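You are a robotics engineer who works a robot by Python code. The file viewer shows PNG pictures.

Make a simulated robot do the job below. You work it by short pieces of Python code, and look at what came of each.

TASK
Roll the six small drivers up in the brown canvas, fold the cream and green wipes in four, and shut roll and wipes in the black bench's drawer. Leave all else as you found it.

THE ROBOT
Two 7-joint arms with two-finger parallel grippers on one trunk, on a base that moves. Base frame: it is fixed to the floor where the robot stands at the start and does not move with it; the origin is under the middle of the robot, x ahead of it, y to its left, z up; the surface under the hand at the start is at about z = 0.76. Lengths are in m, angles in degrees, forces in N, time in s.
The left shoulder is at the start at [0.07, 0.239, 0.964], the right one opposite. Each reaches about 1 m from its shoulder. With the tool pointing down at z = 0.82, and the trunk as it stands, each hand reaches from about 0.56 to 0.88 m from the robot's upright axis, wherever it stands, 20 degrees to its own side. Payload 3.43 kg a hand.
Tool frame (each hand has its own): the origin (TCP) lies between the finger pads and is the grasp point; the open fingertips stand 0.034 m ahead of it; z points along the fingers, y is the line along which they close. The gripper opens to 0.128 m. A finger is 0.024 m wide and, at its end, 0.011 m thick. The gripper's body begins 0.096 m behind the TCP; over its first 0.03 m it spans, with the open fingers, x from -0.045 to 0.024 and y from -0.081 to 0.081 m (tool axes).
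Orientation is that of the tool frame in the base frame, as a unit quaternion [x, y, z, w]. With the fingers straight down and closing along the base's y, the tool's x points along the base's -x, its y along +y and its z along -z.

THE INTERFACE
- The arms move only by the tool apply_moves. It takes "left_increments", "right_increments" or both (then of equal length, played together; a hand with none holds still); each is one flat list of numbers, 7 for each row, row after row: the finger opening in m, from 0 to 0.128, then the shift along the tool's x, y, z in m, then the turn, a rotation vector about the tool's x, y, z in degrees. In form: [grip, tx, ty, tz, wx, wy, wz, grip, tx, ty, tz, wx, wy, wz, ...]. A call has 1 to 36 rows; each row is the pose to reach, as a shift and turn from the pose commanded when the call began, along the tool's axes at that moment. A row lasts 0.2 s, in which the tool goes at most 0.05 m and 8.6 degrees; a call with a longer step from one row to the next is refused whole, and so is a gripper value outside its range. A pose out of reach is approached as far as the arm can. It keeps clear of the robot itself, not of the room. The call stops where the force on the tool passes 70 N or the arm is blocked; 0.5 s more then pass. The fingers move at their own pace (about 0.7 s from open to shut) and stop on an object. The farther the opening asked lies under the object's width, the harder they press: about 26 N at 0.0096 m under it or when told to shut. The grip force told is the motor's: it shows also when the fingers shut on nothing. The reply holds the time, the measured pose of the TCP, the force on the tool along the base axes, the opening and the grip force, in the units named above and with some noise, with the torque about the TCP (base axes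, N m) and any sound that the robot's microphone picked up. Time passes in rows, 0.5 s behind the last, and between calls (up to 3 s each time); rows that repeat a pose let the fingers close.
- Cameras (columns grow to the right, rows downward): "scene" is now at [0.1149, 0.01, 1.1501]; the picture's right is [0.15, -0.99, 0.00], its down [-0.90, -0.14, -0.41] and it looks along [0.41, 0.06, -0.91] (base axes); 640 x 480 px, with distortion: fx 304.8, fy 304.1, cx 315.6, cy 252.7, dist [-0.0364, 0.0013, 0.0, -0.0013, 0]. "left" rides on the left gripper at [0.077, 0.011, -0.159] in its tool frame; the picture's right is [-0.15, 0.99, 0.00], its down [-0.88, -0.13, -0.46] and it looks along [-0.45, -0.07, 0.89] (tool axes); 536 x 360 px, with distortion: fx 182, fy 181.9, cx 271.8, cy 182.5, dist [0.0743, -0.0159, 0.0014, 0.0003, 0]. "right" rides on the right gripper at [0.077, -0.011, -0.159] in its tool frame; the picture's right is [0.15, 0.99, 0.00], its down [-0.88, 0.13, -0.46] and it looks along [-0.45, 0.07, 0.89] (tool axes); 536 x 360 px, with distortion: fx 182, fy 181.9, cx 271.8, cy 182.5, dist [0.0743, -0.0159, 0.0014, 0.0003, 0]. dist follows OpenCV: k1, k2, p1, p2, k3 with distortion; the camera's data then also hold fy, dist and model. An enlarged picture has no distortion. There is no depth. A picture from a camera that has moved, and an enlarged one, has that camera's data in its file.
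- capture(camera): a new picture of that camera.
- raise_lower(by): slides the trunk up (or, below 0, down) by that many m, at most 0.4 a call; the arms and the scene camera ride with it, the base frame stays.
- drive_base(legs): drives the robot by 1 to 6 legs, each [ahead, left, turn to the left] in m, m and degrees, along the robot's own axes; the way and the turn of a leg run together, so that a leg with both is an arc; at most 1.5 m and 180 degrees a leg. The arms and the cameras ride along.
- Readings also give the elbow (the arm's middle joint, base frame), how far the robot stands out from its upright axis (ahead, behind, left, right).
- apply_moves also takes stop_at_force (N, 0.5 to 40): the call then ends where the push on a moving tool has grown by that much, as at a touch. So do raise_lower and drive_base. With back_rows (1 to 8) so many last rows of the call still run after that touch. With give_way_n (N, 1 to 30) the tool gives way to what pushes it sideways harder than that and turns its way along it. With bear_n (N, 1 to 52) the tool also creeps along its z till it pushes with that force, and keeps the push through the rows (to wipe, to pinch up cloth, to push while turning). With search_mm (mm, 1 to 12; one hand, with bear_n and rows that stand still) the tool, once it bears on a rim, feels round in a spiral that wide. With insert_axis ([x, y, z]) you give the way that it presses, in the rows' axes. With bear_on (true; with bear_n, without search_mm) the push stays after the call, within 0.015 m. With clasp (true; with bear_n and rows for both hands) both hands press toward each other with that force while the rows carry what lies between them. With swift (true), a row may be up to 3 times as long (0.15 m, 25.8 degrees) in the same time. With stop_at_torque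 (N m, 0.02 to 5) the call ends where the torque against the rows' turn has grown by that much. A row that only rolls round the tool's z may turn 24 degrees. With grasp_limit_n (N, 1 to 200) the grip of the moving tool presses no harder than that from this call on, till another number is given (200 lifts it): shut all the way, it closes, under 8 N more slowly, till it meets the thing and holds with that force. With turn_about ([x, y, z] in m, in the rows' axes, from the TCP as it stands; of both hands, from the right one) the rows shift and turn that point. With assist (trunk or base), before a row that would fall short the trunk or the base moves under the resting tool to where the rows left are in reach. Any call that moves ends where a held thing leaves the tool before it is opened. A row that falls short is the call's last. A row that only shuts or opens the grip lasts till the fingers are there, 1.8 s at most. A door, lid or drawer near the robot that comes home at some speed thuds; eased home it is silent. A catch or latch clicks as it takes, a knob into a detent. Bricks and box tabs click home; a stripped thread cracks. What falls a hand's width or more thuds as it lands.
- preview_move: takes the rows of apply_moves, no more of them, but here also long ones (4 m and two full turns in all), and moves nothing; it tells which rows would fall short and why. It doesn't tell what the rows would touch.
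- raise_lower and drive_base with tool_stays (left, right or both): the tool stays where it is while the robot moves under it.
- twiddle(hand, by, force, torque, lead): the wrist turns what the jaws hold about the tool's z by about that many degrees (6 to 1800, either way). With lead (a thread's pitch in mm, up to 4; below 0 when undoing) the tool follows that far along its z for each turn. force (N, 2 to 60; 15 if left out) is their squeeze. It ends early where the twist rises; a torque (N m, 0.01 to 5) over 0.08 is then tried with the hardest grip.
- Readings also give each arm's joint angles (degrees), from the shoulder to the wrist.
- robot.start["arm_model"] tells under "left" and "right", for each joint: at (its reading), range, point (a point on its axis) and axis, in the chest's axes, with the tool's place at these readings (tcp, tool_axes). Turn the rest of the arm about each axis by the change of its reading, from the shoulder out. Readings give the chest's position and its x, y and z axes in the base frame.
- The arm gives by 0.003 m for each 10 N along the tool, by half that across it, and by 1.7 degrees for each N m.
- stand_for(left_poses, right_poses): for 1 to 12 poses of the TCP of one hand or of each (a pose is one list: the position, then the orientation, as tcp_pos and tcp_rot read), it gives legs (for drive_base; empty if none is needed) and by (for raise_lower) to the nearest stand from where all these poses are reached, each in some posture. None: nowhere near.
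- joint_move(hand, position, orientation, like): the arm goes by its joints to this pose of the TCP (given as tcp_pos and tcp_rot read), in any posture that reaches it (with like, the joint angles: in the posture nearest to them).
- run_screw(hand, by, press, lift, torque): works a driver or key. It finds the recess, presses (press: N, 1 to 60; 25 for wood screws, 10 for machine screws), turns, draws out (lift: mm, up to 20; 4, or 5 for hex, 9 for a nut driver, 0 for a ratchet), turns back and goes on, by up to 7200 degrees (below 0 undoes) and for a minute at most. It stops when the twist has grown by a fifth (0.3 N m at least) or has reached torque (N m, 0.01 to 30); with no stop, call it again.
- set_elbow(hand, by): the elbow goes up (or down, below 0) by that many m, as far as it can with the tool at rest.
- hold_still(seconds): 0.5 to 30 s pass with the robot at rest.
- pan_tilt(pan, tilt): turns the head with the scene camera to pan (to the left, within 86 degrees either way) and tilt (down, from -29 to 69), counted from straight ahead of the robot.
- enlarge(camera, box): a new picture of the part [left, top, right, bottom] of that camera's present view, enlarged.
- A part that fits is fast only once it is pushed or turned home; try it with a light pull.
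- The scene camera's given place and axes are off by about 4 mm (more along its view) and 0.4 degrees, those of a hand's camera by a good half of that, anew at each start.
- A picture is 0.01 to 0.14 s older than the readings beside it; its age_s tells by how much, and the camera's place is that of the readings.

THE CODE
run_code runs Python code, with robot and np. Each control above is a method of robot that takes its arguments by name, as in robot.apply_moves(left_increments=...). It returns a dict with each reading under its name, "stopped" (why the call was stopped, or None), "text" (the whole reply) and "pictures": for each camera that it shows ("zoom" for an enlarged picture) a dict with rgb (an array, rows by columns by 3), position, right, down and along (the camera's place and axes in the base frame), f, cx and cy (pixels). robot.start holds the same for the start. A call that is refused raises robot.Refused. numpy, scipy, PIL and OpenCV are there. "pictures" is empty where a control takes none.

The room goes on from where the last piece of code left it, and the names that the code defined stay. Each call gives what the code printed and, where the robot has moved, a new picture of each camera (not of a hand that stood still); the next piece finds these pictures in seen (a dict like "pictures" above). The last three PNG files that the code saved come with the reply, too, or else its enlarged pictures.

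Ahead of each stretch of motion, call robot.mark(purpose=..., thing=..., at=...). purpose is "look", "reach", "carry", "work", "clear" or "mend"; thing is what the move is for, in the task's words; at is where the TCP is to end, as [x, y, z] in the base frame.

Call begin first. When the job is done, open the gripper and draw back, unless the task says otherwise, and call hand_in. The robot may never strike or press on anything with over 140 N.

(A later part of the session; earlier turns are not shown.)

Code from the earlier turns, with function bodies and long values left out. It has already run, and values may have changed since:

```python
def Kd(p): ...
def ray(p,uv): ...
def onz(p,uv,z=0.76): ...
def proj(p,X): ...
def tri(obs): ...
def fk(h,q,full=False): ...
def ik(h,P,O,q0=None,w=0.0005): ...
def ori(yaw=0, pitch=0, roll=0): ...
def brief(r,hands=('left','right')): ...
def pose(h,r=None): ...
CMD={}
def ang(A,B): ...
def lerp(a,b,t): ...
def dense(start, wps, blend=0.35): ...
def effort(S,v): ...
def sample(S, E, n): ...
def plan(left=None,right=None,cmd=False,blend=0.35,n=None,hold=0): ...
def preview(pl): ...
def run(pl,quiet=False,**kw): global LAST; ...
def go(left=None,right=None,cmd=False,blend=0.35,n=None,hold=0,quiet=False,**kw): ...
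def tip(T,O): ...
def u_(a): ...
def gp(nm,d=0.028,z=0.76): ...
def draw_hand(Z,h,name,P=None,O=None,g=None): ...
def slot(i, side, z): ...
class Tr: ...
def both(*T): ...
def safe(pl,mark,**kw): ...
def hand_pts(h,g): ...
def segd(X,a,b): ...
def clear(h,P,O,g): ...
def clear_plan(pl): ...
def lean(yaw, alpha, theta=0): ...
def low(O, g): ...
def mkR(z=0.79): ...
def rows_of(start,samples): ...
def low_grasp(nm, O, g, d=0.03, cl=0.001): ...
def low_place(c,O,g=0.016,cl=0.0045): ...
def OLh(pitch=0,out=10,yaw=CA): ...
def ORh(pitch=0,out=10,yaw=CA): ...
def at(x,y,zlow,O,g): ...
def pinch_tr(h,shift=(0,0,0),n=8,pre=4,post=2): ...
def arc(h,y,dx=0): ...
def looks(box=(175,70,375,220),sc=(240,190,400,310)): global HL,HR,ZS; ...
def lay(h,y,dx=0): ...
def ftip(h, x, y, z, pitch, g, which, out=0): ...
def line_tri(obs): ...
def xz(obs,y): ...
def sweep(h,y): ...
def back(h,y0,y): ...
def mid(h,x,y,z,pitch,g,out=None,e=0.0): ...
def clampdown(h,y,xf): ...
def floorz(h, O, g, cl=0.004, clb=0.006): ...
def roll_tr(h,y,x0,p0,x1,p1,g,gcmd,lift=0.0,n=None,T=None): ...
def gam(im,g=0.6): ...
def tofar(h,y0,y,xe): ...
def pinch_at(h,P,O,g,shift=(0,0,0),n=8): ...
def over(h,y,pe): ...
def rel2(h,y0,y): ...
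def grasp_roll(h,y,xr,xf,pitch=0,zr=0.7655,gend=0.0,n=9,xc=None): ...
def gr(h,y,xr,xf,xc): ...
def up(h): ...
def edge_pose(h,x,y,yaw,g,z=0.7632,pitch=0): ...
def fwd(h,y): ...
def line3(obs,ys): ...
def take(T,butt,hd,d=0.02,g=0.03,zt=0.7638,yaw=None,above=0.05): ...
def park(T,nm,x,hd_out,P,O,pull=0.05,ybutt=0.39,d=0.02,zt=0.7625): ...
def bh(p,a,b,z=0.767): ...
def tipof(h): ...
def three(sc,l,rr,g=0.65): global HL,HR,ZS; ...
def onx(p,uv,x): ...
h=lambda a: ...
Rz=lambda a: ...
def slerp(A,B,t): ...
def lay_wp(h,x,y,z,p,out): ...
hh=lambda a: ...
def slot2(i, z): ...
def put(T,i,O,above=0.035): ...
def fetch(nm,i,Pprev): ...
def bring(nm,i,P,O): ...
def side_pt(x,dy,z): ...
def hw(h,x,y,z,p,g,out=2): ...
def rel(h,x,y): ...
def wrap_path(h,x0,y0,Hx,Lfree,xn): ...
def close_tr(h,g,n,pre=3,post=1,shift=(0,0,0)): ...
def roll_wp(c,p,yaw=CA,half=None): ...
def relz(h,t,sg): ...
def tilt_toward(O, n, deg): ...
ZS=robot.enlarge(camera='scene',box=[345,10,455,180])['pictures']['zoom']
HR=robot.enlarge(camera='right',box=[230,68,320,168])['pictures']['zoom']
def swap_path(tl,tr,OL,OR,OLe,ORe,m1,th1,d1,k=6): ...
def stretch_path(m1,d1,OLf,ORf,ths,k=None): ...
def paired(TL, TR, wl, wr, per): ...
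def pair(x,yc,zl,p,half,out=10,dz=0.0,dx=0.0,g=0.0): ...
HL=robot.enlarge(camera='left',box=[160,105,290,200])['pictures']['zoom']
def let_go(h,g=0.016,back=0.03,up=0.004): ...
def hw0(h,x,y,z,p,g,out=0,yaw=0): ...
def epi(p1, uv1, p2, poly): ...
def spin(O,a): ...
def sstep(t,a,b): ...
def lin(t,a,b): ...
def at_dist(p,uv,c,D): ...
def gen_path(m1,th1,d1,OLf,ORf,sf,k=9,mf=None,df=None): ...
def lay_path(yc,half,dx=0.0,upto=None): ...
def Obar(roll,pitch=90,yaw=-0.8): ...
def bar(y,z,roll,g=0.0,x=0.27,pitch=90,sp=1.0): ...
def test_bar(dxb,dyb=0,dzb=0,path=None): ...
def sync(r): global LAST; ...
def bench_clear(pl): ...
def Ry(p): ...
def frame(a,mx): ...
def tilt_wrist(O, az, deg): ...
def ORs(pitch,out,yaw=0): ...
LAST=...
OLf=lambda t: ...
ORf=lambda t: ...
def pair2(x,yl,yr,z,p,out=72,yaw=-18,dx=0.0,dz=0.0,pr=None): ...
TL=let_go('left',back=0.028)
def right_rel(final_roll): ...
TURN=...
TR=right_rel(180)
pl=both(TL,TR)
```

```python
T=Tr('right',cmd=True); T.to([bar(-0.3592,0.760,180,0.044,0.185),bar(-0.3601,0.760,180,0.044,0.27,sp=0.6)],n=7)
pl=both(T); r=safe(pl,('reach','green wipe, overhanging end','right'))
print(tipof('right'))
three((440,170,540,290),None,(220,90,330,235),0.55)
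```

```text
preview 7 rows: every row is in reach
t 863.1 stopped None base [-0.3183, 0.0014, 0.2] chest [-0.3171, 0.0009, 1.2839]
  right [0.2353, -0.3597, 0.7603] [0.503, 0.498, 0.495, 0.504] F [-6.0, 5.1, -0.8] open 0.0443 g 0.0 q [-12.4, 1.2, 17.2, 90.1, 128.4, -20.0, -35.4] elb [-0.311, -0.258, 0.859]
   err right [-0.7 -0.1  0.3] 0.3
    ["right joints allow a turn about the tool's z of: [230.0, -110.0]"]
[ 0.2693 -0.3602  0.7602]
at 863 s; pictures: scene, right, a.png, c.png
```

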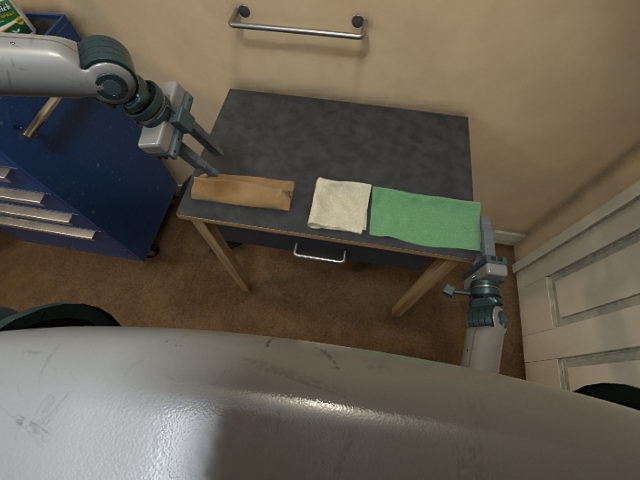

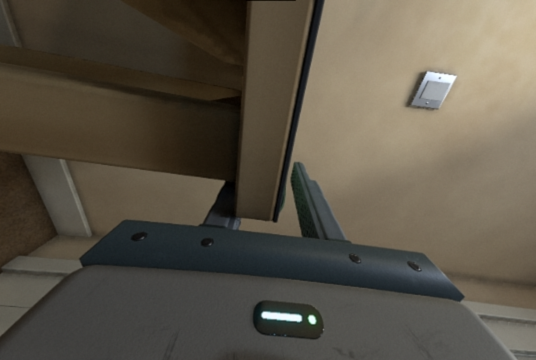

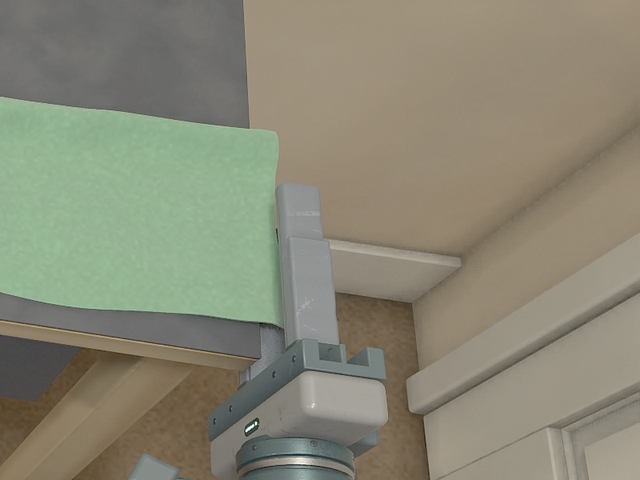

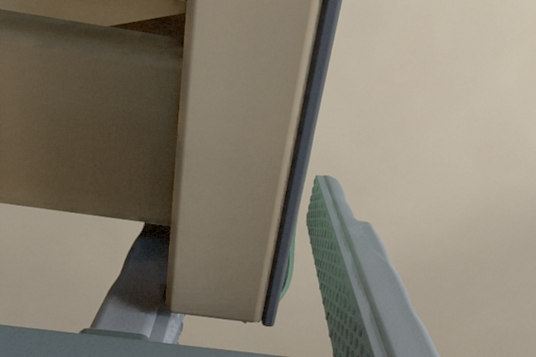

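```python
T=Tr('right',cmd=True); T.to([bar(-0.3603,0.7615,180,0.018),bar(-0.3603,0.763,180,0.0)],n=6).wait(1)
pl=both(T); r=safe(pl,('reach','green wipe, overhanging end','right'))
print(tipof('right'))
three((440,170,540,290),None,(230,120,310,235),0.55)
TURN=[(-0.355,0.80,-20),(-0.312,0.845,-50),(-0.255,0.885,-76),(-0.209,0.89,-100),(-0.161,0.873,-118),(-0.113,0.842,-132),(-0.080,0.814,-143),(-0.066,0.798,-150)]
wp=[bar(y,z,180+ro,x=0.27,pitch=90-7*max(0,(i-3)/4),sp=0.55) for i,(y,z,ro) in enumerate(TURN)]
T=Tr('right',cmd=True); T.to(wp); pl=both(T); print(bench_clear(pl)); preview(pl)
```

```text
preview 7 rows: every row is in reach
t 870.2 stopped None base [-0.3183, 0.0014, 0.2] chest [-0.3171, 0.0009, 1.2838]
  right [0.2358, -0.3599, 0.763] [0.503, 0.496, 0.497, 0.504] F [-5.9, 4.7, -1.1] open 0.003 g 25.5 q [-12.4, 1.3, 17.0, 90.5, 128.3, -19.7, -34.9] elb [-0.311, -0.259, 0.859]
   err right [-0.2 -0.1  0. ] 0.1
    ["right joints allow a turn about the tool's z of: [230.0, -120.0]"]
[ 0.2698 -0.3604  0.7631]
{'right': (np.float64(0.0019), np.float64(0.0489))}
preview 36 rows: every row is in reach
at 870 s; pictures: scene, right, a.png, c.png
```

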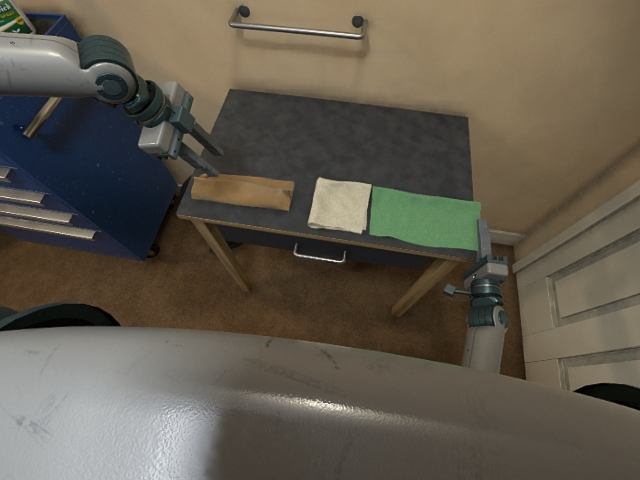

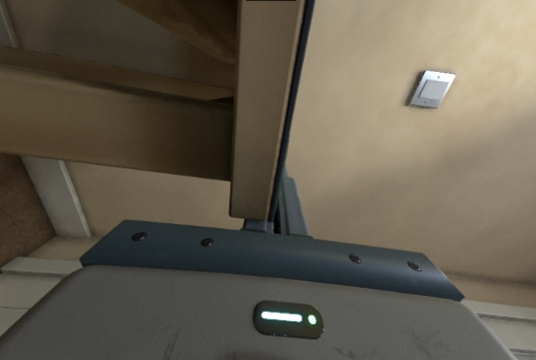

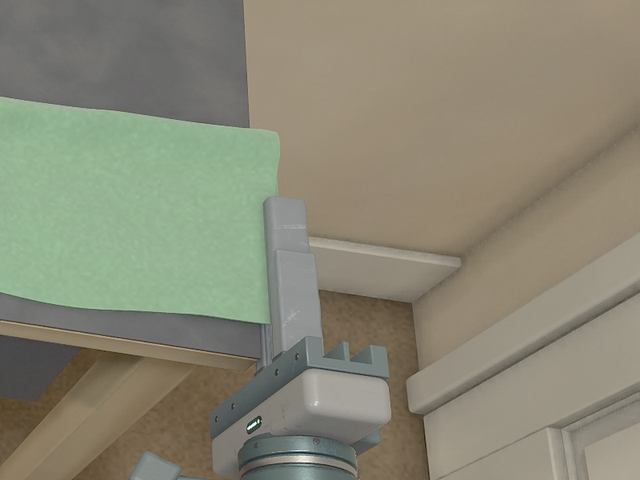

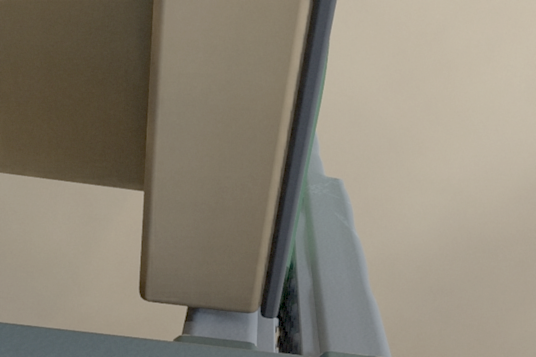

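```python
TURN=[(-0.361,0.792,-6),(-0.315,0.843,-48),(-0.255,0.885,-76),(-0.209,0.89,-100),(-0.163,0.873,-118),(-0.117,0.842,-132),(-0.085,0.814,-143),(-0.072,0.798,-150)]
wp=[bar(y,z,180+ro,x=0.27,pitch=90-7*max(0,(i-3)/4),sp=0.62) for i,(y,z,ro) in enumerate(TURN)]
T=Tr('right',cmd=True); T.to(wp); pl=both(T); print(bench_clear(pl))
r=safe(pl,('work','green wipe, second fold','right'))
print(tipof('right'))
three((300,150,460,280),None,(190,110,370,250),0.6)
```

```text
{'right': (np.float64(0.0029), np.float64(0.0516))}
preview 32 rows: every row is in reach
t 877.1 stopped None base [-0.3183, 0.0014, 0.2] chest [-0.3168, 0.0013, 1.2843]
  right [0.2359, -0.0708, 0.8022] [-0.369, 0.653, -0.335, 0.571] F [-4.6, 1.9, 1.1] open 0.003 g 25.5 q [0.0, 13.6, -47.5, 100.5, 108.5, 49.8, -156.1] elb [-0.227, -0.317, 0.863]
   err right [-0.4  0.7  0.1] 0.2
    ["right joints allow a turn about the tool's z of: [200.0, -20.0]"]
[ 0.2696 -0.0713  0.798 ]
at 877 s; pictures: scene, right, a.png, c.png
```

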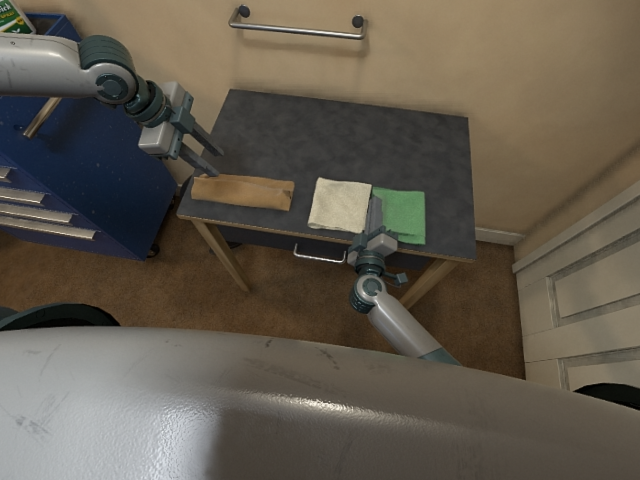

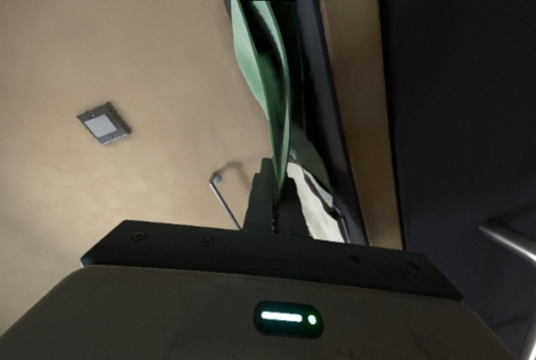

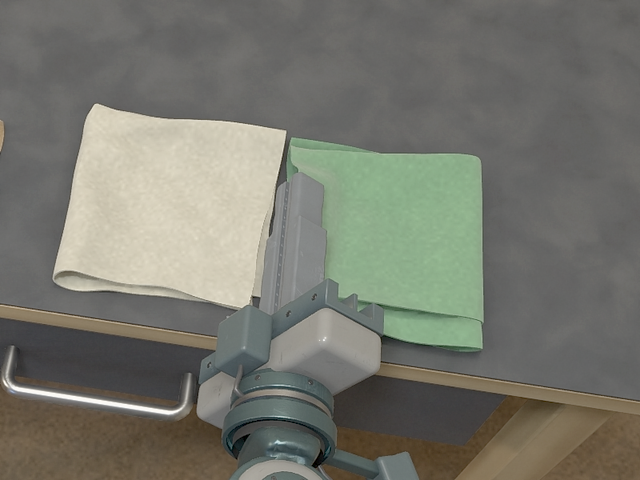

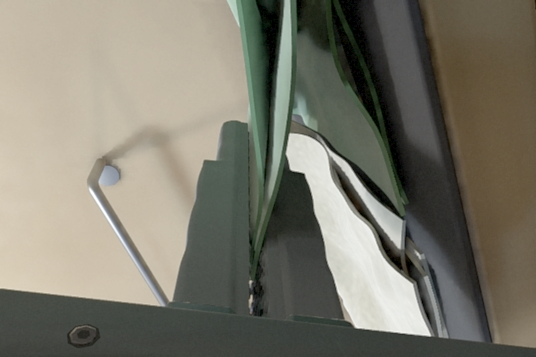

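```python
TR=Tr('right',cmd=True)
TR.to([bar(-0.0745,0.8035,32,0.016,0.27,83)],n=2).to([bar(-0.066,0.803,48,0.016,0.27,83,0.5),bar(-0.04,0.818,55,0.018,0.27,83,0.6)],n=6)
Ow=Ry(15)@ORh(0,0,90)
TR.to([bar(-0.10,0.865,65,0.03,0.27,70),(tip((0.26,-0.235,0.87),Ow),Ow,0.045)])
TL=Tr('left',cmd=True); TL.wait(10).to([hw0('left',0.112,0.10,0.80,0,0.04,25,-0.8)],n=len(TR.sm)-10)
pl=both(TL,TR); print(bench_clear(pl)); clear_plan(pl)
r=safe(pl,('clear','green wipe','right'))
if r: three((270,150,460,290),(170,60,370,240),(170,80,370,240),0.6)
```

```text
{'left': (np.float64(0.0358), np.float64(0.0887)), 'right': (np.float64(0.0163), np.float64(0.0511))}
 clear left {'wall': 0.4303, 'rail': 0.3594, 'table': 0.0349}
 clear right {'wall': 0.3727, 'rail': 0.3733, 'table': -0.0161}
 hand-hand 0.271
preview 31 rows: right hand would fall short: row 20, 21, 22, 23, 24, 25, 26, 27, 28, 29, 30, 31 (row 20: joint 3, 5 at its end (1 is at the shoulder); short by 0.006 m and 8.0 degrees; another posture of the arm reaches the last pose; with assist the robot looks for a place from which the rows are in reach)
NOT RUN
at 877 s; pictures: scene
```

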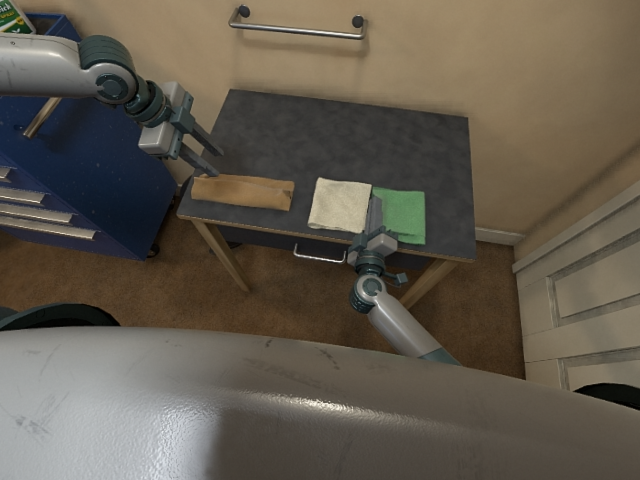

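```python
Ow=tilt_wrist(ORh(0,0,90),-120,12)
def mk(O,p,g): return (tip(p,O),O,g)
TR=Tr('right',cmd=True)
TR.to([bar(-0.0745,0.8035,32,0.016,0.27,83)],n=2).to([bar(-0.066,0.803,48,0.016,0.27,83,0.5),bar(-0.04,0.818,55,0.018,0.27,83,0.6)],n=6)
TR.to([mk(Rz(42)@Obar(58,82),(0.27,-0.10,0.86),0.03),mk(Rz(55)@Obar(48,48),(0.265,-0.18,0.87),0.04),mk(Ow,(0.26,-0.235,0.86),0.045)])
TL=Tr('left',cmd=True); TL.wait(10).to([hw0('left',0.112,0.10,0.80,0,0.04,25,-0.8)],n=len(TR.sm)-10)
pl=both(TL,TR); print(bench_clear(pl)); clear_plan(pl)
r=safe(pl,('clear','green wipe','right'))
if r: three((270,150,460,290),(170,60,370,240),(170,80,370,240),0.6)
```

```text
{'left': (np.float64(0.0358), np.float64(0.0887)), 'right': (np.float64(0.0163), np.float64(0.0511))}
 clear left {'wall': 0.4303, 'rail': 0.3594, 'table': 0.0349}
 clear right {'wall': 0.3382, 'rail': 0.3724, 'table': -0.0161}
 hand-hand 0.271
preview 30 rows: right hand would fall short: row 21, 22, 23, 24 (row 21: joint 3, 5 at its end (1 is at the shoulder); short by 0.003 m and 7.0 degrees; another posture of the arm reaches the last pose; with assist the robot looks for a place from which the rows are in reach)
NOT RUN
at 877 s; pictures: scene
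```

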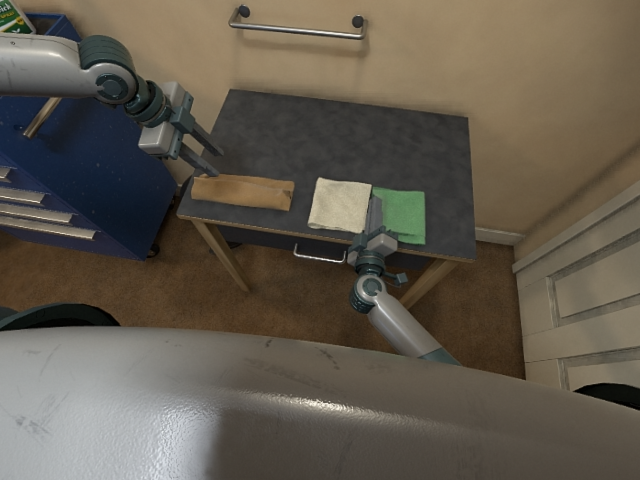

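```python
def mkpath(v):
    TR=Tr('right',cmd=True)
    TR.to([bar(-0.0745,0.8035,32,0.016,0.27,83)],n=2).to([bar(-0.066,0.803,48,0.016,0.27,83,0.5),bar(-0.04,0.818,55,0.018,0.27,83,0.6)],n=6)
    TR.to([mk(Rz(a)@Obar(ro,pi),p,0.035) for a,ro,pi,p in v]+[mk(Ow,(0.26,-0.235,0.86),0.045)]); return TR
V=[[(45,58,90,(0.27,-0.12,0.86)),(62,45,78,(0.26,-0.20,0.87))],
   [(35,58,92,(0.27,-0.15,0.86)),(55,48,85,(0.26,-0.25,0.87))],
   [(50,58,95,(0.27,-0.10,0.87)),(75,40,85,(0.26,-0.18,0.88))]]
for v in V:
    TR=mkpath(v); t=preview(both(TR))['text']
    if 'every row' in t: break
else: TR=None
if TR:
    TL=Tr('left',cmd=True); TL.wait(12).to([hw0('left',0.112,0.10,0.80,0,0.04,25,-0.8)],n=len(TR.sm)-12)
    pl=both(TL,TR); print(bench_clear(pl)); clear_plan(pl)
    r=safe(pl,('clear','green wipe','right'))
    if r: three((270,150,460,290),(170,60,370,240),(170,80,370,240),0.6)
```

```text
preview 30 rows: every row is in reach
{'left': (np.float64(0.0358), np.float64(0.0887)), 'right': (np.float64(0.0054), np.float64(0.0511))}
 clear left {'wall': 0.4303, 'rail': 0.3594, 'table': 0.0349}
 clear right {'wall': 0.337, 'rail': 0.3744, 'table': -0.0161}
 hand-hand 0.271
preview 30 rows: every row is in reach
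t 884.4 stopped None base [-0.3183, 0.0014, 0.2] chest [-0.3153, -0.0006, 1.2834]
  left [0.112, 0.1145, 0.8305] [0.696, 0.685, -0.153, 0.152] F [0.2, -0.5, 0.2] open 0.0392 g 0.1 q [79.4, 42.7, -120.0, 122.6, 62.1, -39.5, -3.1] elb [0.074, 0.51, 1.206]
  right [0.2562, -0.2411, 0.8932] [0.994, -0.001, 0.054, -0.09] F [1.0, -0.5, 2.6] open 0.0429 g 0.2 q [46.3, 45.3, -53.5, 108.9, 64.4, -89.0, -128.4] elb [-0.004, -0.525, 1.077]
   err left [-0.2  0.1 -0.3] 0.2
   err right [-0.3  0.  -0.1] 0.2
    ["left joints allow a turn about the tool's z of: [200.0, -190.0]", "right joints allow a turn about the tool's z of: [320.0, -50.0]"]
at 884 s; pictures: scene, right, left, a.png, b.png, c.png
```

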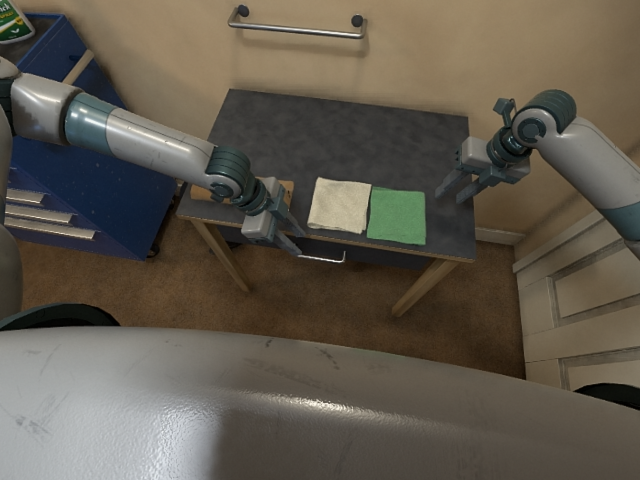

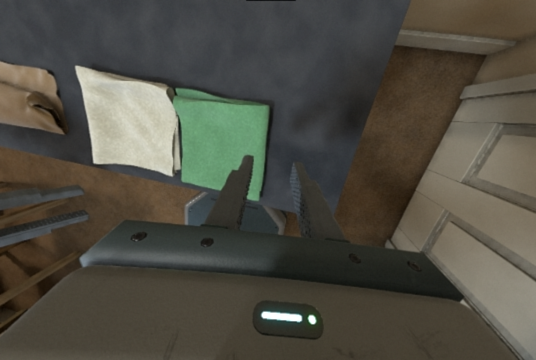

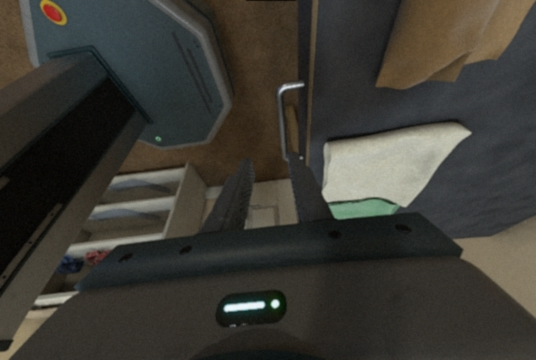

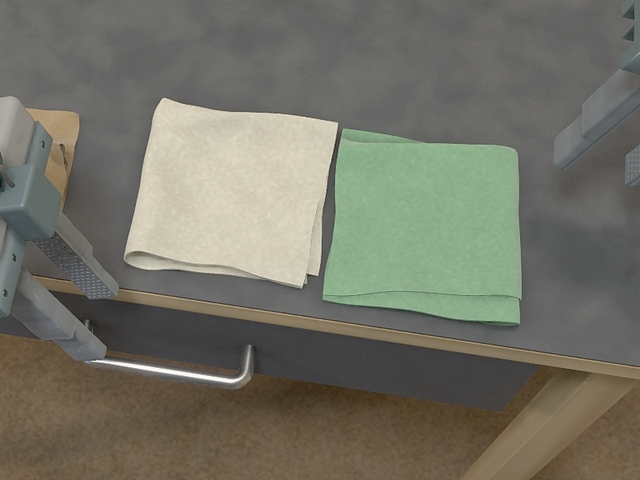

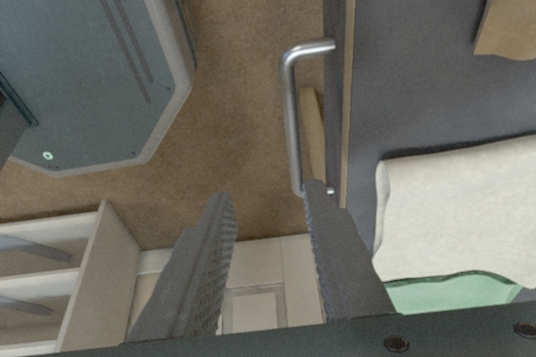

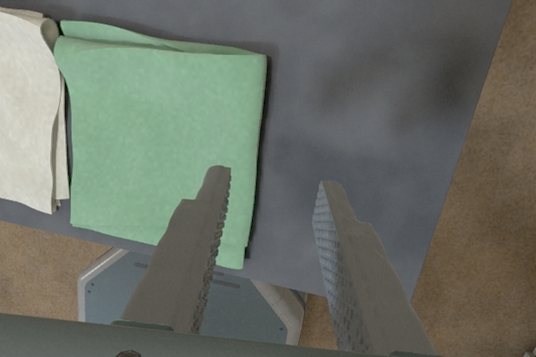

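```python
print('right post root',tri([(ZS,(250,347)),(HL,(334,190))]))
print('left post root',tri([(ZS,(90,323)),(HL,(333,44))]))
barline=[(90,361),(160,371),(232,383)]
for uv in [(288,70),(291,110),(294,150),(296,175)]: print(uv,epi(HL,uv,ZS,barline))
print('bench front',onz(HL,[(356,5),(346,200)],0.76).round(4))
print('front panel low right corner',onx(ZS,(503,411),0.168),onx(ZS,(540,368),0.168))
```

```text
right post root (array([ 0.1662, -0.0173,  0.6772]), array([0.0004, 0.0004]))
left post root (array([0.1688, 0.1234, 0.6731]), array([0.0002, 0.0002]))
(288, 70) [array([0.1348, 0.1102, 0.6723]), array([0.1349, 0.1081, 0.6683])]
(291, 110) [array([0.1334, 0.0786, 0.6755])]
(294, 150) [array([0.1317, 0.0411, 0.679 ]), array([0.1318, 0.0383, 0.6754])]
(296, 175) [array([0.1306, 0.0124, 0.6797]), array([0.1307, 0.0097, 0.6768])]
bench front [[0.1653 0.1796 0.76  ]
 [0.1622 0.0543 0.76  ]]
front panel low right corner [ 0.168  -0.2521  0.6134] [ 0.168  -0.2516  0.711 ]
at 884 s; pictures: none, as the robot has not moved
```

```python
Oh=OLh(20,25,-0.8); Hc=np.array([0.1322,0.052,0.676])
Gh=Hc+0.02*Oh[:,2]
T=Tr('left',cmd=True); T.to([(tip(Gh-0.075*Oh[:,2],Oh),Oh,0.025),(tip(Gh-0.036*Oh[:,2],Oh),Oh,0.025,0.6)])
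pl=both(T); r=safe(pl,('reach','drawer handle','left'))
three((270,215,370,285),(220,90,330,190),None,0.6)
print(proj(HL,np.array([Hc+[0,d,0] for d in (-0.02,0,0.02,0.05)])).round(0))
W_=[(tip(Gh,Oh),Oh,0.0)]+[(tip(Gh+d*np.array([-1,0.015,0]),Oh),Oh,0.0) for d in (0.1,0.2,0.26,0.3,0.33)]
print(robot.preview_move(left_increments=rows_of(Tr('left',cmd=True).st,W_))['text'])
```

```text
preview 5 rows: every row is in reach
t 886.0 stopped None base [-0.3183, 0.0014, 0.2] chest [-0.3157, -0.0007, 1.2841]
  left [0.1166, 0.0737, 0.718] [0.711, 0.648, -0.032, 0.271] F [-1.3, -0.3, 1.3] open 0.0251 g 0.1 q [55.2, 37.6, -112.2, 115.2, 15.2, -45.4, 13.5] elb [0.035, 0.478, 1.07]
   err left [-0.4  0.4 -0.6] 0.1
    ["left joints allow a turn about the tool's z of: [230.0, -260.0]"]
[[265. 291.]
 [257. 253.]
 [248. 208.]
 [231. 127.]]
every row is in reach
at 886 s; pictures: scene, left, a.png, b.png
```

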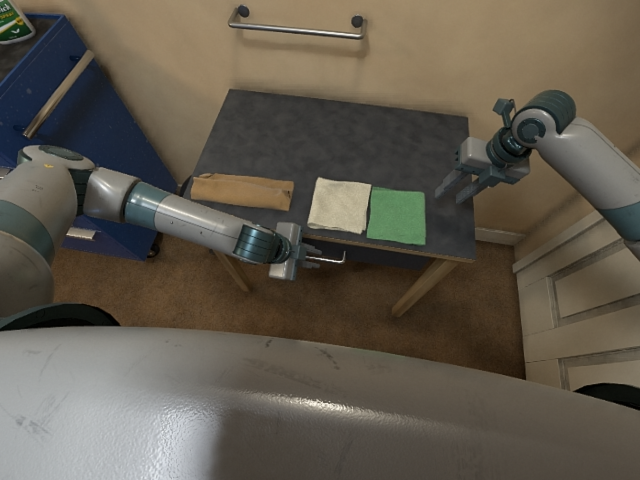

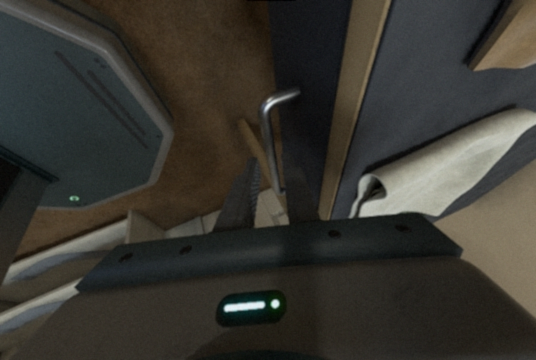

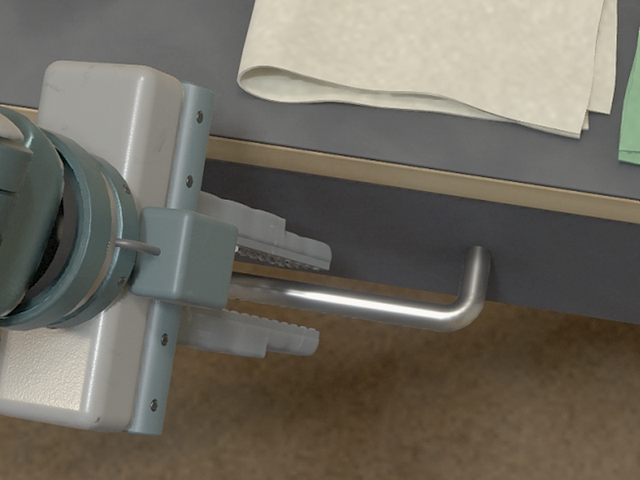

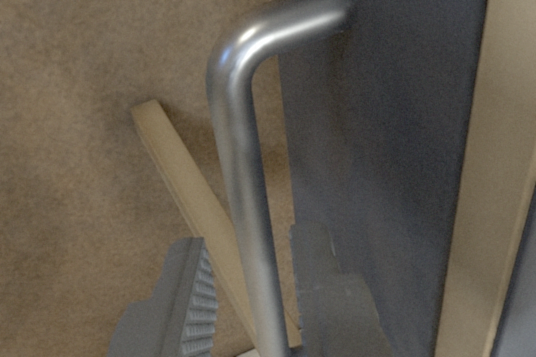

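```python
T=Tr('left',cmd=True); T.to([(tip(Gh,Oh),Oh,0.025,0.4)],n=3).to([(tip(Gh,Oh),Oh,0.0)],n=2).wait(2)
r=safe(both(T),('reach','drawer handle','left'))
F0=np.array(LAST['left_force']) if 'left_force' in LAST else None; print(F0,[k for k in LAST if k.startswith('left')])
dirD=np.array([-1,0.015,0])
if not r['stopped']:
    T=Tr('left',cmd=True); T.to([(tip(Gh+0.21*dirD,Oh),Oh,0.0)],n=14)
    r=safe(both(T),('work','drawer','left'),give_way_n=8)
    three((200,170,480,380),None,None,0.6)
```

```text
preview 7 rows: every row is in reach
t 888.1 stopped None base [-0.3183, 0.0014, 0.2] chest [-0.3153, -0.001, 1.2841]
  left [0.1286, 0.0577, 0.6881] [0.71, 0.649, -0.031, 0.272] F [1.8, -1.3, 2.6] open 0.0119 g 26.2 q [53.0, 34.2, -111.4, 108.9, 14.6, -43.0, 13.3] elb [0.038, 0.456, 1.051]
   err left [ 0.7 -0.3  0.2] 0.3
    ["left joints allow a turn about the tool's z of: [230.0, -260.0]"]
[ 1.8 -1.3  2.6] ['left_tcp_pos', 'left_tcp_rot', 'left_force', 'left_torque', 'left_opening', 'left_grasp_force', 'left_joint angles', 'left_elbow', "left joints allow a turn about the tool's z of", 'left_mean force']
preview 14 rows: every row is in reach
t 891.4 stopped None base [-0.3183, 0.0014, 0.2] chest [-0.3165, -0.0006, 1.2841]
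  left [-0.0819, 0.062, 0.6881] [0.71, 0.649, -0.028, 0.273] F [3.6, 1.3, 1.9] open 0.0119 g 25.2 q [29.6, 38.5, -110.8, 126.1, -11.6, -62.8, 17.7] elb [-0.086, 0.482, 0.971]
   err left [0.2 0.9 0.2] 0.6
    ["left joints allow a turn about the tool's z of: [220.0, -270.0]"]
at 891 s; pictures: scene, left, a.png
```

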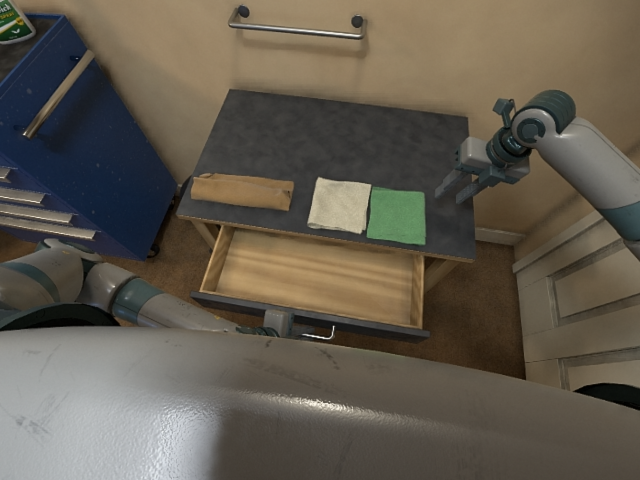

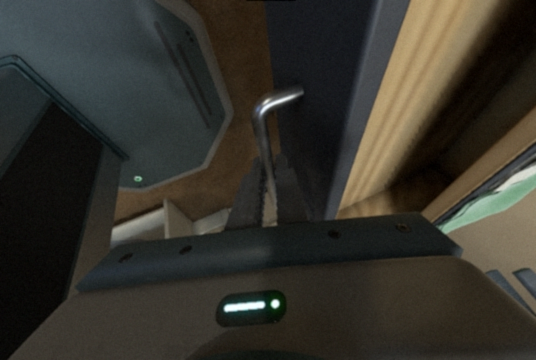

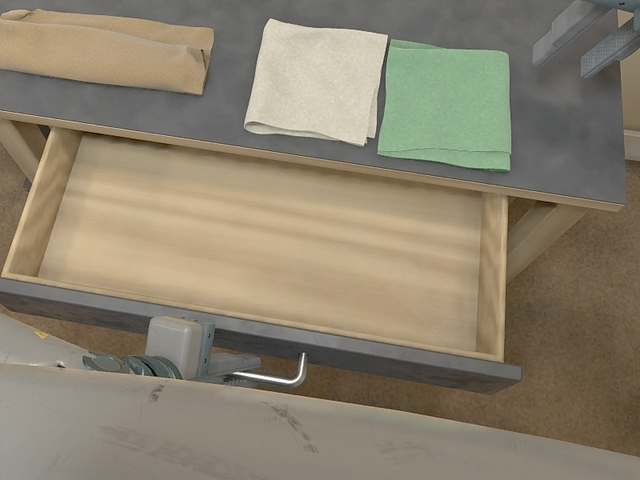

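```python
print('front top right',onx(ZS,(521,380),-0.046),'bottom',onx(ZS,(495,393),-0.046))
for zt in (0.705,0.715,0.725,0.735):
    A=onz(ZS,[(500,197),(496,353),(55,127),(7,275),(250,318)],zt); 
    # floor height from vertical walls
    d=ray(ZS,[(476,340),(42,268)]); p0=ZS['position']
    zr=p0[2]+d[0,2]*(A[1,1]-p0[1])/d[0,1]; zl=p0[2]+d[1,2]*(A[3,1]-p0[1])/d[1,1]
    print(zt,A[:,:2].round(3).tolist(),round(zr,3),round(zl,3))
three((400,290,440,345),(280,0,536,240),None,0.6)
```

```text
front top right [-0.046  -0.2507  0.7054] bottom [-0.046  -0.2527  0.6068]
0.705 [[0.171, -0.225], [-0.021, -0.223], [0.181, 0.34], [-0.018, 0.34], [-0.024, 0.053]] 0.624 0.606
0.715 [[0.166, -0.222], [-0.023, -0.22], [0.176, 0.336], [-0.021, 0.336], [-0.027, 0.052]] 0.635 0.618
0.725 [[0.161, -0.219], [-0.026, -0.217], [0.171, 0.332], [-0.023, 0.332], [-0.029, 0.051]] 0.646 0.629
0.735 [[0.156, -0.216], [-0.028, -0.214], [0.166, 0.327], [-0.026, 0.327], [-0.032, 0.051]] 0.657 0.64
at 891 s; pictures: a.png, b.png
```

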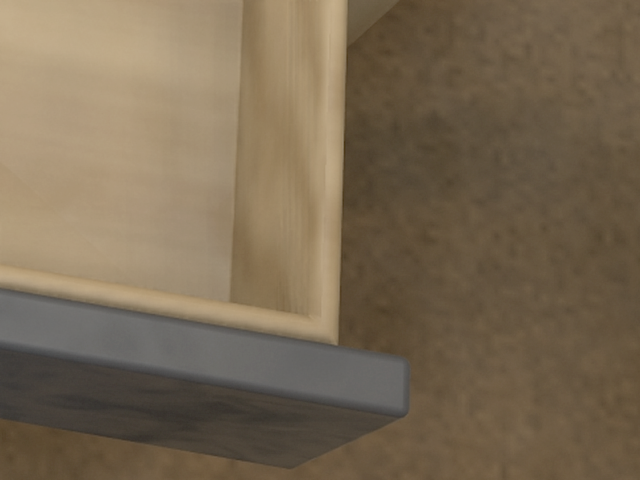

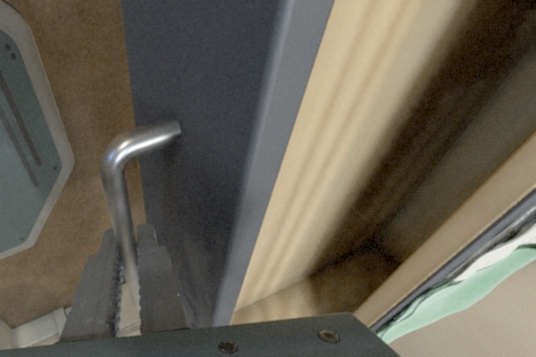

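```python
print('front top',[onx(HL,p,-0.043).round(3) for p in [(283,0),(245,180),(215,320)]])
for y in (-0.215,-0.222):
    d=ray(HL,[(234,311),(300,281),(376,249)]); p0=HL['position']
    print(y,[(p0+k*(y-p0[1])/k[1]).round(3) for k in d])
print(epi(HL,(234,311),ZS,[(243,0),(231,300)]), epi(HL,(265,297),ZS,[(243,0),(231,300)]))
print('top inner corner',[onz(ZS,[(322,320),(405,358),(405,415)],z).round(3) for z in (0.72,)])
```

```text
front top [array([-0.043,  0.18 ,  0.729]), array([-0.043,  0.131,  0.729]), array([-0.043,  0.016,  0.727])]
-0.215 [array([ 0.075, -0.215,  0.639]), array([ 0.199, -0.215,  0.644]), array([ 0.348, -0.215,  0.653])]
-0.222 [array([ 0.078, -0.222,  0.637]), array([ 0.204, -0.222,  0.641]), array([ 0.355, -0.222,  0.651])]
[array([ 0.0772, -0.2203,  0.6374])] ('none', np.float64(111.7))
top inner corner [array([[-0.027, -0.222,  0.72 ],
       [-0.034, -0.246,  0.72 ],
       [-0.05 , -0.246,  0.72 ]])]
at 891 s; pictures: none, as the robot has not moved
```

```python
T=Tr('left',cmd=True); P,O,g=T.st; T.to([(P+0.07*dirD,O,0.0)],n=10)
r=safe(both(T),('work','drawer','left'),stop_at_force=10)
print(r['stopped'],tipof('left'),Gh[0]-tipof('left')[0])
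three((270,150,460,290),None,(150,70,330,230),0.6)
```

```text
preview 10 rows: every row is in reach
t 894.7 stopped None base [-0.3183, 0.0015, 0.2] chest [-0.3166, -0.0004, 1.2844]
  left [-0.1512, 0.0635, 0.688] [0.71, 0.649, -0.029, 0.271] F [2.9, 4.0, 2.4] open 0.0119 g 26.4 q [21.9, 38.3, -113.2, 127.9, -20.8, -67.5, 18.9] elb [-0.131, 0.482, 0.951]
   err left [0.9 1.3 0.1] 0.5
    ["left joints allow a turn about the tool's z of: [220.0, -270.0]"]
None [-0.1406  0.0491  0.6591] 0.2789168354214142
at 895 s; pictures: scene, left, a.png, c.png
```

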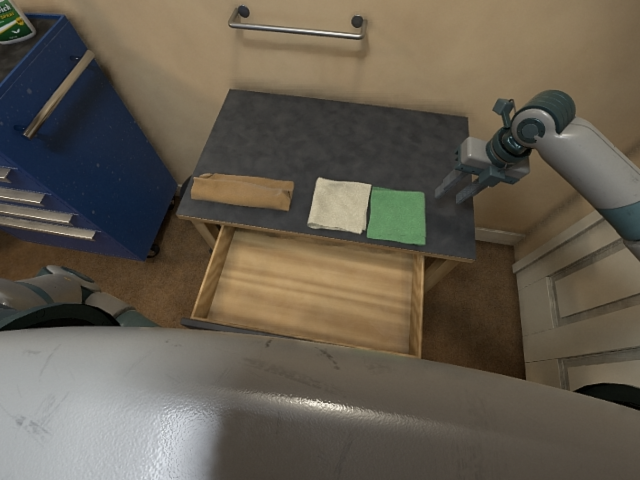

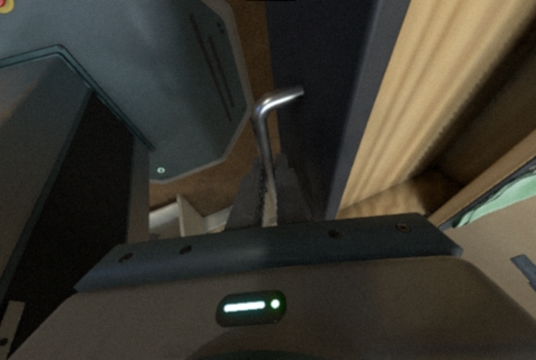

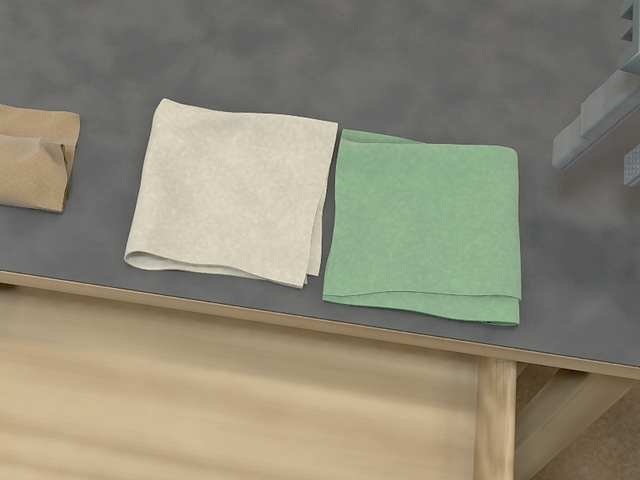

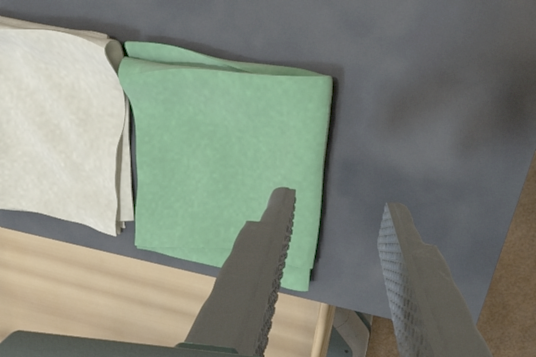

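```python
print('G far',tri([(ZS,(517,149)),(HR,(332,77))]))
print('G near outer',tri([(ZS,(521,299)),(HR,(314,269))]))
print('G near inner',tri([(ZS,(519,324)),(HR,(308,291))]))
for uv in [(328,130),(324,180),(319,230)]: print(epi(HR,uv,ZS,[(517,149),(519,190),(518,220),(521,260),(521,299)]))
print('G open end',tri([(ZS,(323,300)),(HR,(135,246))]),tri([(ZS,(343,130)),(HR,(126,42))]))
print('C spine',onz(ZS,[(162,99),(153,118),(142,190),(131,230),(124,258)],0.772).round(4))
print('C open',tri([(ZS,(302,287)),(HR,(116,235))]),tri([(ZS,(338,122)),(HR,(105,42))]))
```

```text
G far (array([ 0.324 , -0.2086,  0.7863]), array([0.0013, 0.0013]))
G near outer (array([ 0.1909, -0.2145,  0.7785]), array([0.0003, 0.0003]))
G near inner (array([ 0.1705, -0.213 ,  0.7766]), array([0.0007, 0.0007]))
[array([ 0.2913, -0.211 ,  0.781 ])]
[array([ 0.2575, -0.2124,  0.7769])]
[array([ 0.2214, -0.2142,  0.778 ])]
G open end (array([ 0.1728, -0.0646,  0.7682]), array([0.0011, 0.0011])) (array([ 0.3251, -0.0674,  0.7804]), array([0.0011, 0.0011]))
C spine [[0.3409 0.0873 0.772 ]
 [0.3201 0.0918 0.772 ]
 [0.2477 0.0894 0.772 ]
 [0.209  0.0921 0.772 ]
 [0.1828 0.0933 0.772 ]]
C open (array([ 0.1802, -0.0481,  0.7697]), array([0., 0.])) (array([ 0.3228, -0.0614,  0.7929]), array([0.0011, 0.0011]))
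at 895 s; pictures: none, as the robot has not moved
```

```python
def Osp(h,lean,yaw=0):   # closing along y, camera toward the wall, wrist leaning outward
    return Rz(yaw)@(tilt_wrist(ORh(0,0,90),-90,lean) if h=='right' else tilt_wrist(OLh(0,0,-90),90,lean))
def spine_wp(h,x,yi,z,lean,g,w=None,yaw=0):
    # inner fingertip's pad edge at (x,yi,z)
    O=Osp(h,lean,yaw); s=-1 if h=='right' else 1; c=O[:,1]*np.sign(O[1,1])*s
    return (tip(np.array([x,yi,z])+c*(g if w is None else w)/2,O),O,g)
TL=Tr('left',cmd=True); P,O=pose('left'); P,O=CMD['left']
TL.to([(P,O,0.025)],n=2).to([(P-0.055*O[:,2],O,0.025,0.7),hw0('left',-0.06,0.085,0.80,10,0.035,22,-20),spine_wp('left',0.18,0.063,0.86,12,0.044),spine_wp('left',0.262,0.063,0.815,7,0.044)])
TR=Tr('right',cmd=True); TR.wait(6).to([spine_wp('right',0.25,-0.181,0.81,7,0.044),spine_wp('right',0.25,-0.181,0.776,7,0.044)+(0.4,)],n=len(TL.sm)-6)
pl=both(TL,TR); clear_plan(pl)
r=safe(pl,('reach','green wipe, folded spine','right'))
if r: three((370,160,470,260),(190,90,350,220),(190,90,350,220),0.6)
```

```text
clear left {'wall': 0.315, 'rail': 0.2395, 'table': -0.1138}
 clear right {'wall': 0.327, 'rail': 0.3304, 'table': 0.0093}
 hand-hand 0.188
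preview 18 rows: left hand would fall short: row 6, 7, 8 (row 6: joint 4 at its end (1 is at the shoulder); short by 0.018 m and 2.0 degrees; another posture of the arm reaches the last pose; with assist the robot looks for a place from which the rows are in reach)
NOT RUN
at 895 s; pictures: scene
```

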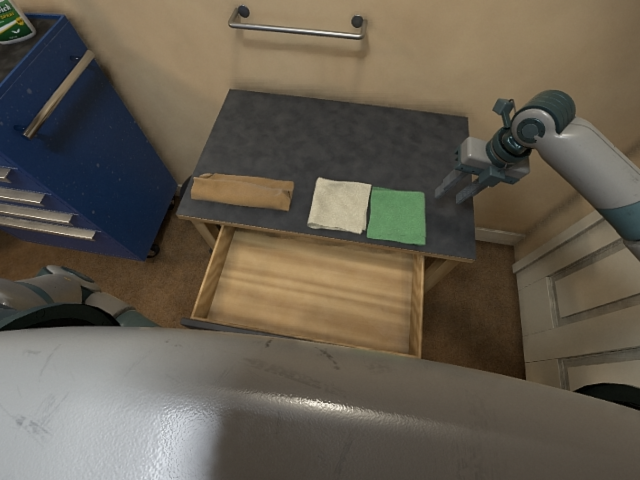

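```python
TL=Tr('left',cmd=True); P,O=CMD['left']
TL.to([(P,O,0.025)],n=2).to([(P-0.037*O[:,2],O,0.025,0.7),hw0('left',-0.155,0.075,0.755,5,0.025,54,0),hw0('left',-0.04,0.08,0.785,0,0.03,42,-15),spine_wp('left',0.17,0.063,0.85,15,0.044),spine_wp('left',0.262,0.063,0.815,7,0.044)])
TR=Tr('right',cmd=True); TR.wait(8).to([spine_wp('right',0.25,-0.181,0.81,7,0.044),spine_wp('right',0.25,-0.181,0.776,7,0.044)+(0.4,)],n=len(TL.sm)-8)
pl=both(TL,TR)
XF=-0.112
def boxd(X,lo,hi): return np.linalg.norm(np.maximum(np.maximum(np.array(lo)-X,X-np.array(hi)),0),axis=1)
def dr_clear(pl):
    out={}
    for h,(st,sm) in pl.items():
        m=dict(front=9,side=9,floor=9,bench=9)
        for P,O,g in sm:
            p,rr=hand_pts(h,g); X=P+p@O.T
            m['front']=min(m['front'],(boxd(X,(XF,-0.25,0.607),(XF+0.021,0.36,0.729))-rr).min())
            m['side']=min(m['side'],(boxd(X,(XF,-0.229,0.62),(0.2,-0.219,0.722))-rr).min(),(boxd(X,(XF,0.333,0.62),(0.2,0.343,0.722))-rr).min())
            m['floor']=min(m['floor'],(boxd(X,(XF,-0.22,0.6),(0.3,0.34,0.636))-rr).min())
            m['bench']=min(m['bench'],(boxd(X,(0.155,-0.346,0.73),(0.67,0.45,0.76))-rr).min())
        out[h]={k:round(float(v),4) for k,v in m.items()}
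    return out
print(dr_clear(pl))
r=safe(pl,('reach','green wipe, folded spine','right'))
if r: three((370,160,470,260),(190,90,350,220),(190,90,350,220),0.6)
```

```text
{'left': {'front': 0.0058, 'side': 0.083, 'floor': 0.0268, 'bench': 0.0483}, 'right': {'front': 0.3315, 'side': 0.061, 'floor': 0.1342, 'bench': 0.0093}}
preview 23 rows: every row is in reach
t 900.9 stopped None base [-0.3183, 0.0014, 0.2] chest [-0.315, -0.0009, 1.2866]
  left [0.2608, 0.0887, 0.8464] [0.998, -0.001, 0.001, 0.063] F [-0.6, 0.9, -1.3] open 0.0451 g 0.0 q [90.5, 22.6, -124.1, 97.1, 87.8, -49.2, -105.9] elb [0.155, 0.38, 1.272]
  right [0.2491, -0.2068, 0.8074] [0.998, -0.002, 0.0, -0.063] F [2.3, -0.5, 2.7] open 0.0429 g 0.0 q [43.8, 37.7, -59.3, 99.1, 59.6, -87.9, -129.3] elb [0.009, -0.479, 1.041]
   err left [-1.2 -0.3  0.3] 0.3
   err right [-0.9  0.2  0.3] 0.3
    ["left joints allow a turn about the tool's z of: [60.0, -280.0]", "right joints allow a turn about the tool's z of: [330.0, -50.0]"]
at 901 s; pictures: scene, right, left, a.png, b.png, c.png
```

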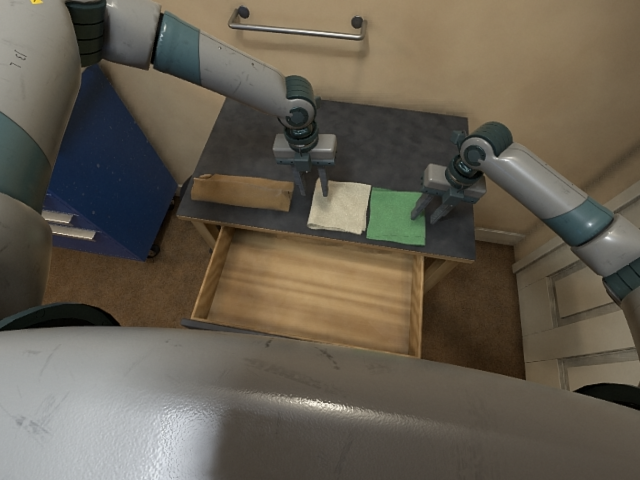

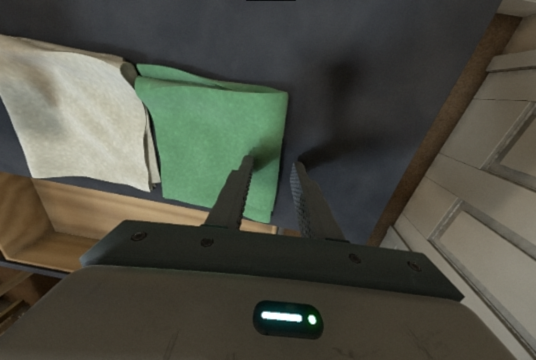

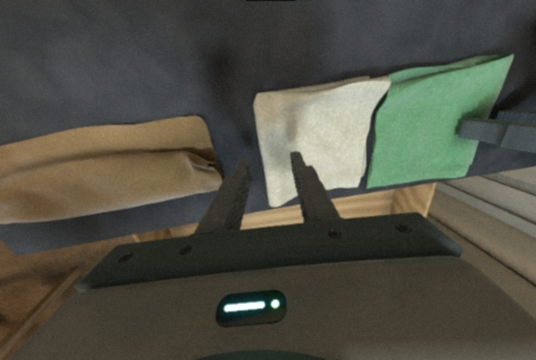

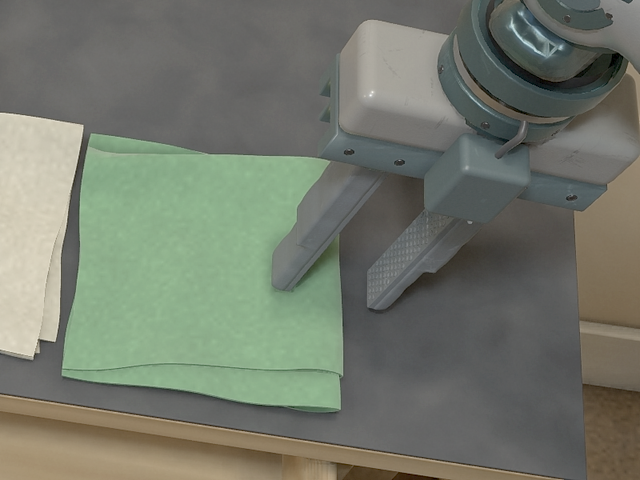

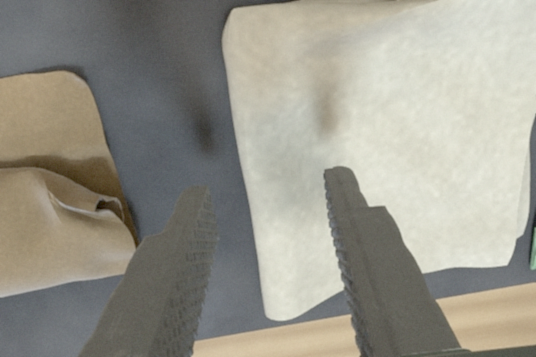

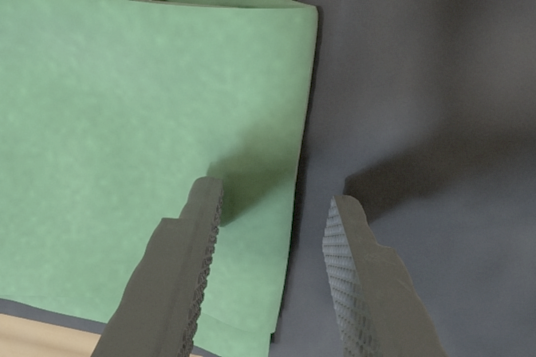

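```python
T=Tr('right',cmd=True); T.wait(4)
T.to([spine_wp('right',0.25,-0.181,0.776,10,0.026),spine_wp('right',0.25,-0.181,0.776,13,0.012),spine_wp('right',0.25,-0.181,0.776,13,0.0,w=0.011)],n=10).wait(2)
robot.mark(purpose='reach',thing='green wipe, folded spine',at=[0.25,-0.195,0.80])
r=run(both(T),bear_n=6.8,grasp_limit_n=12)
print(tipof('right'))
three((360,170,450,255),(400,40,536,200),(190,90,350,230),0.6)
```

```text
t 905.1 stopped None base [-0.3183, 0.0014, 0.2] chest [-0.3151, -0.0012, 1.2865]
  right [0.2496, -0.1937, 0.8011] [0.994, -0.002, 0.001, -0.113] F [1.1, -3.5, 6.1] open 0.0092 g 10.9 q [41.8, 37.9, -57.4, 98.0, 62.4, -83.3, -131.8] elb [0.001, -0.48, 1.034]
   err right [-0.4  0.3 -6.8] 0.3
    ["right joints allow a turn about the tool's z of: [330.0, -40.0]"]
[ 0.2497 -0.1861  0.768 ]
at 905 s; pictures: scene, right, a.png, b.png, c.png
```

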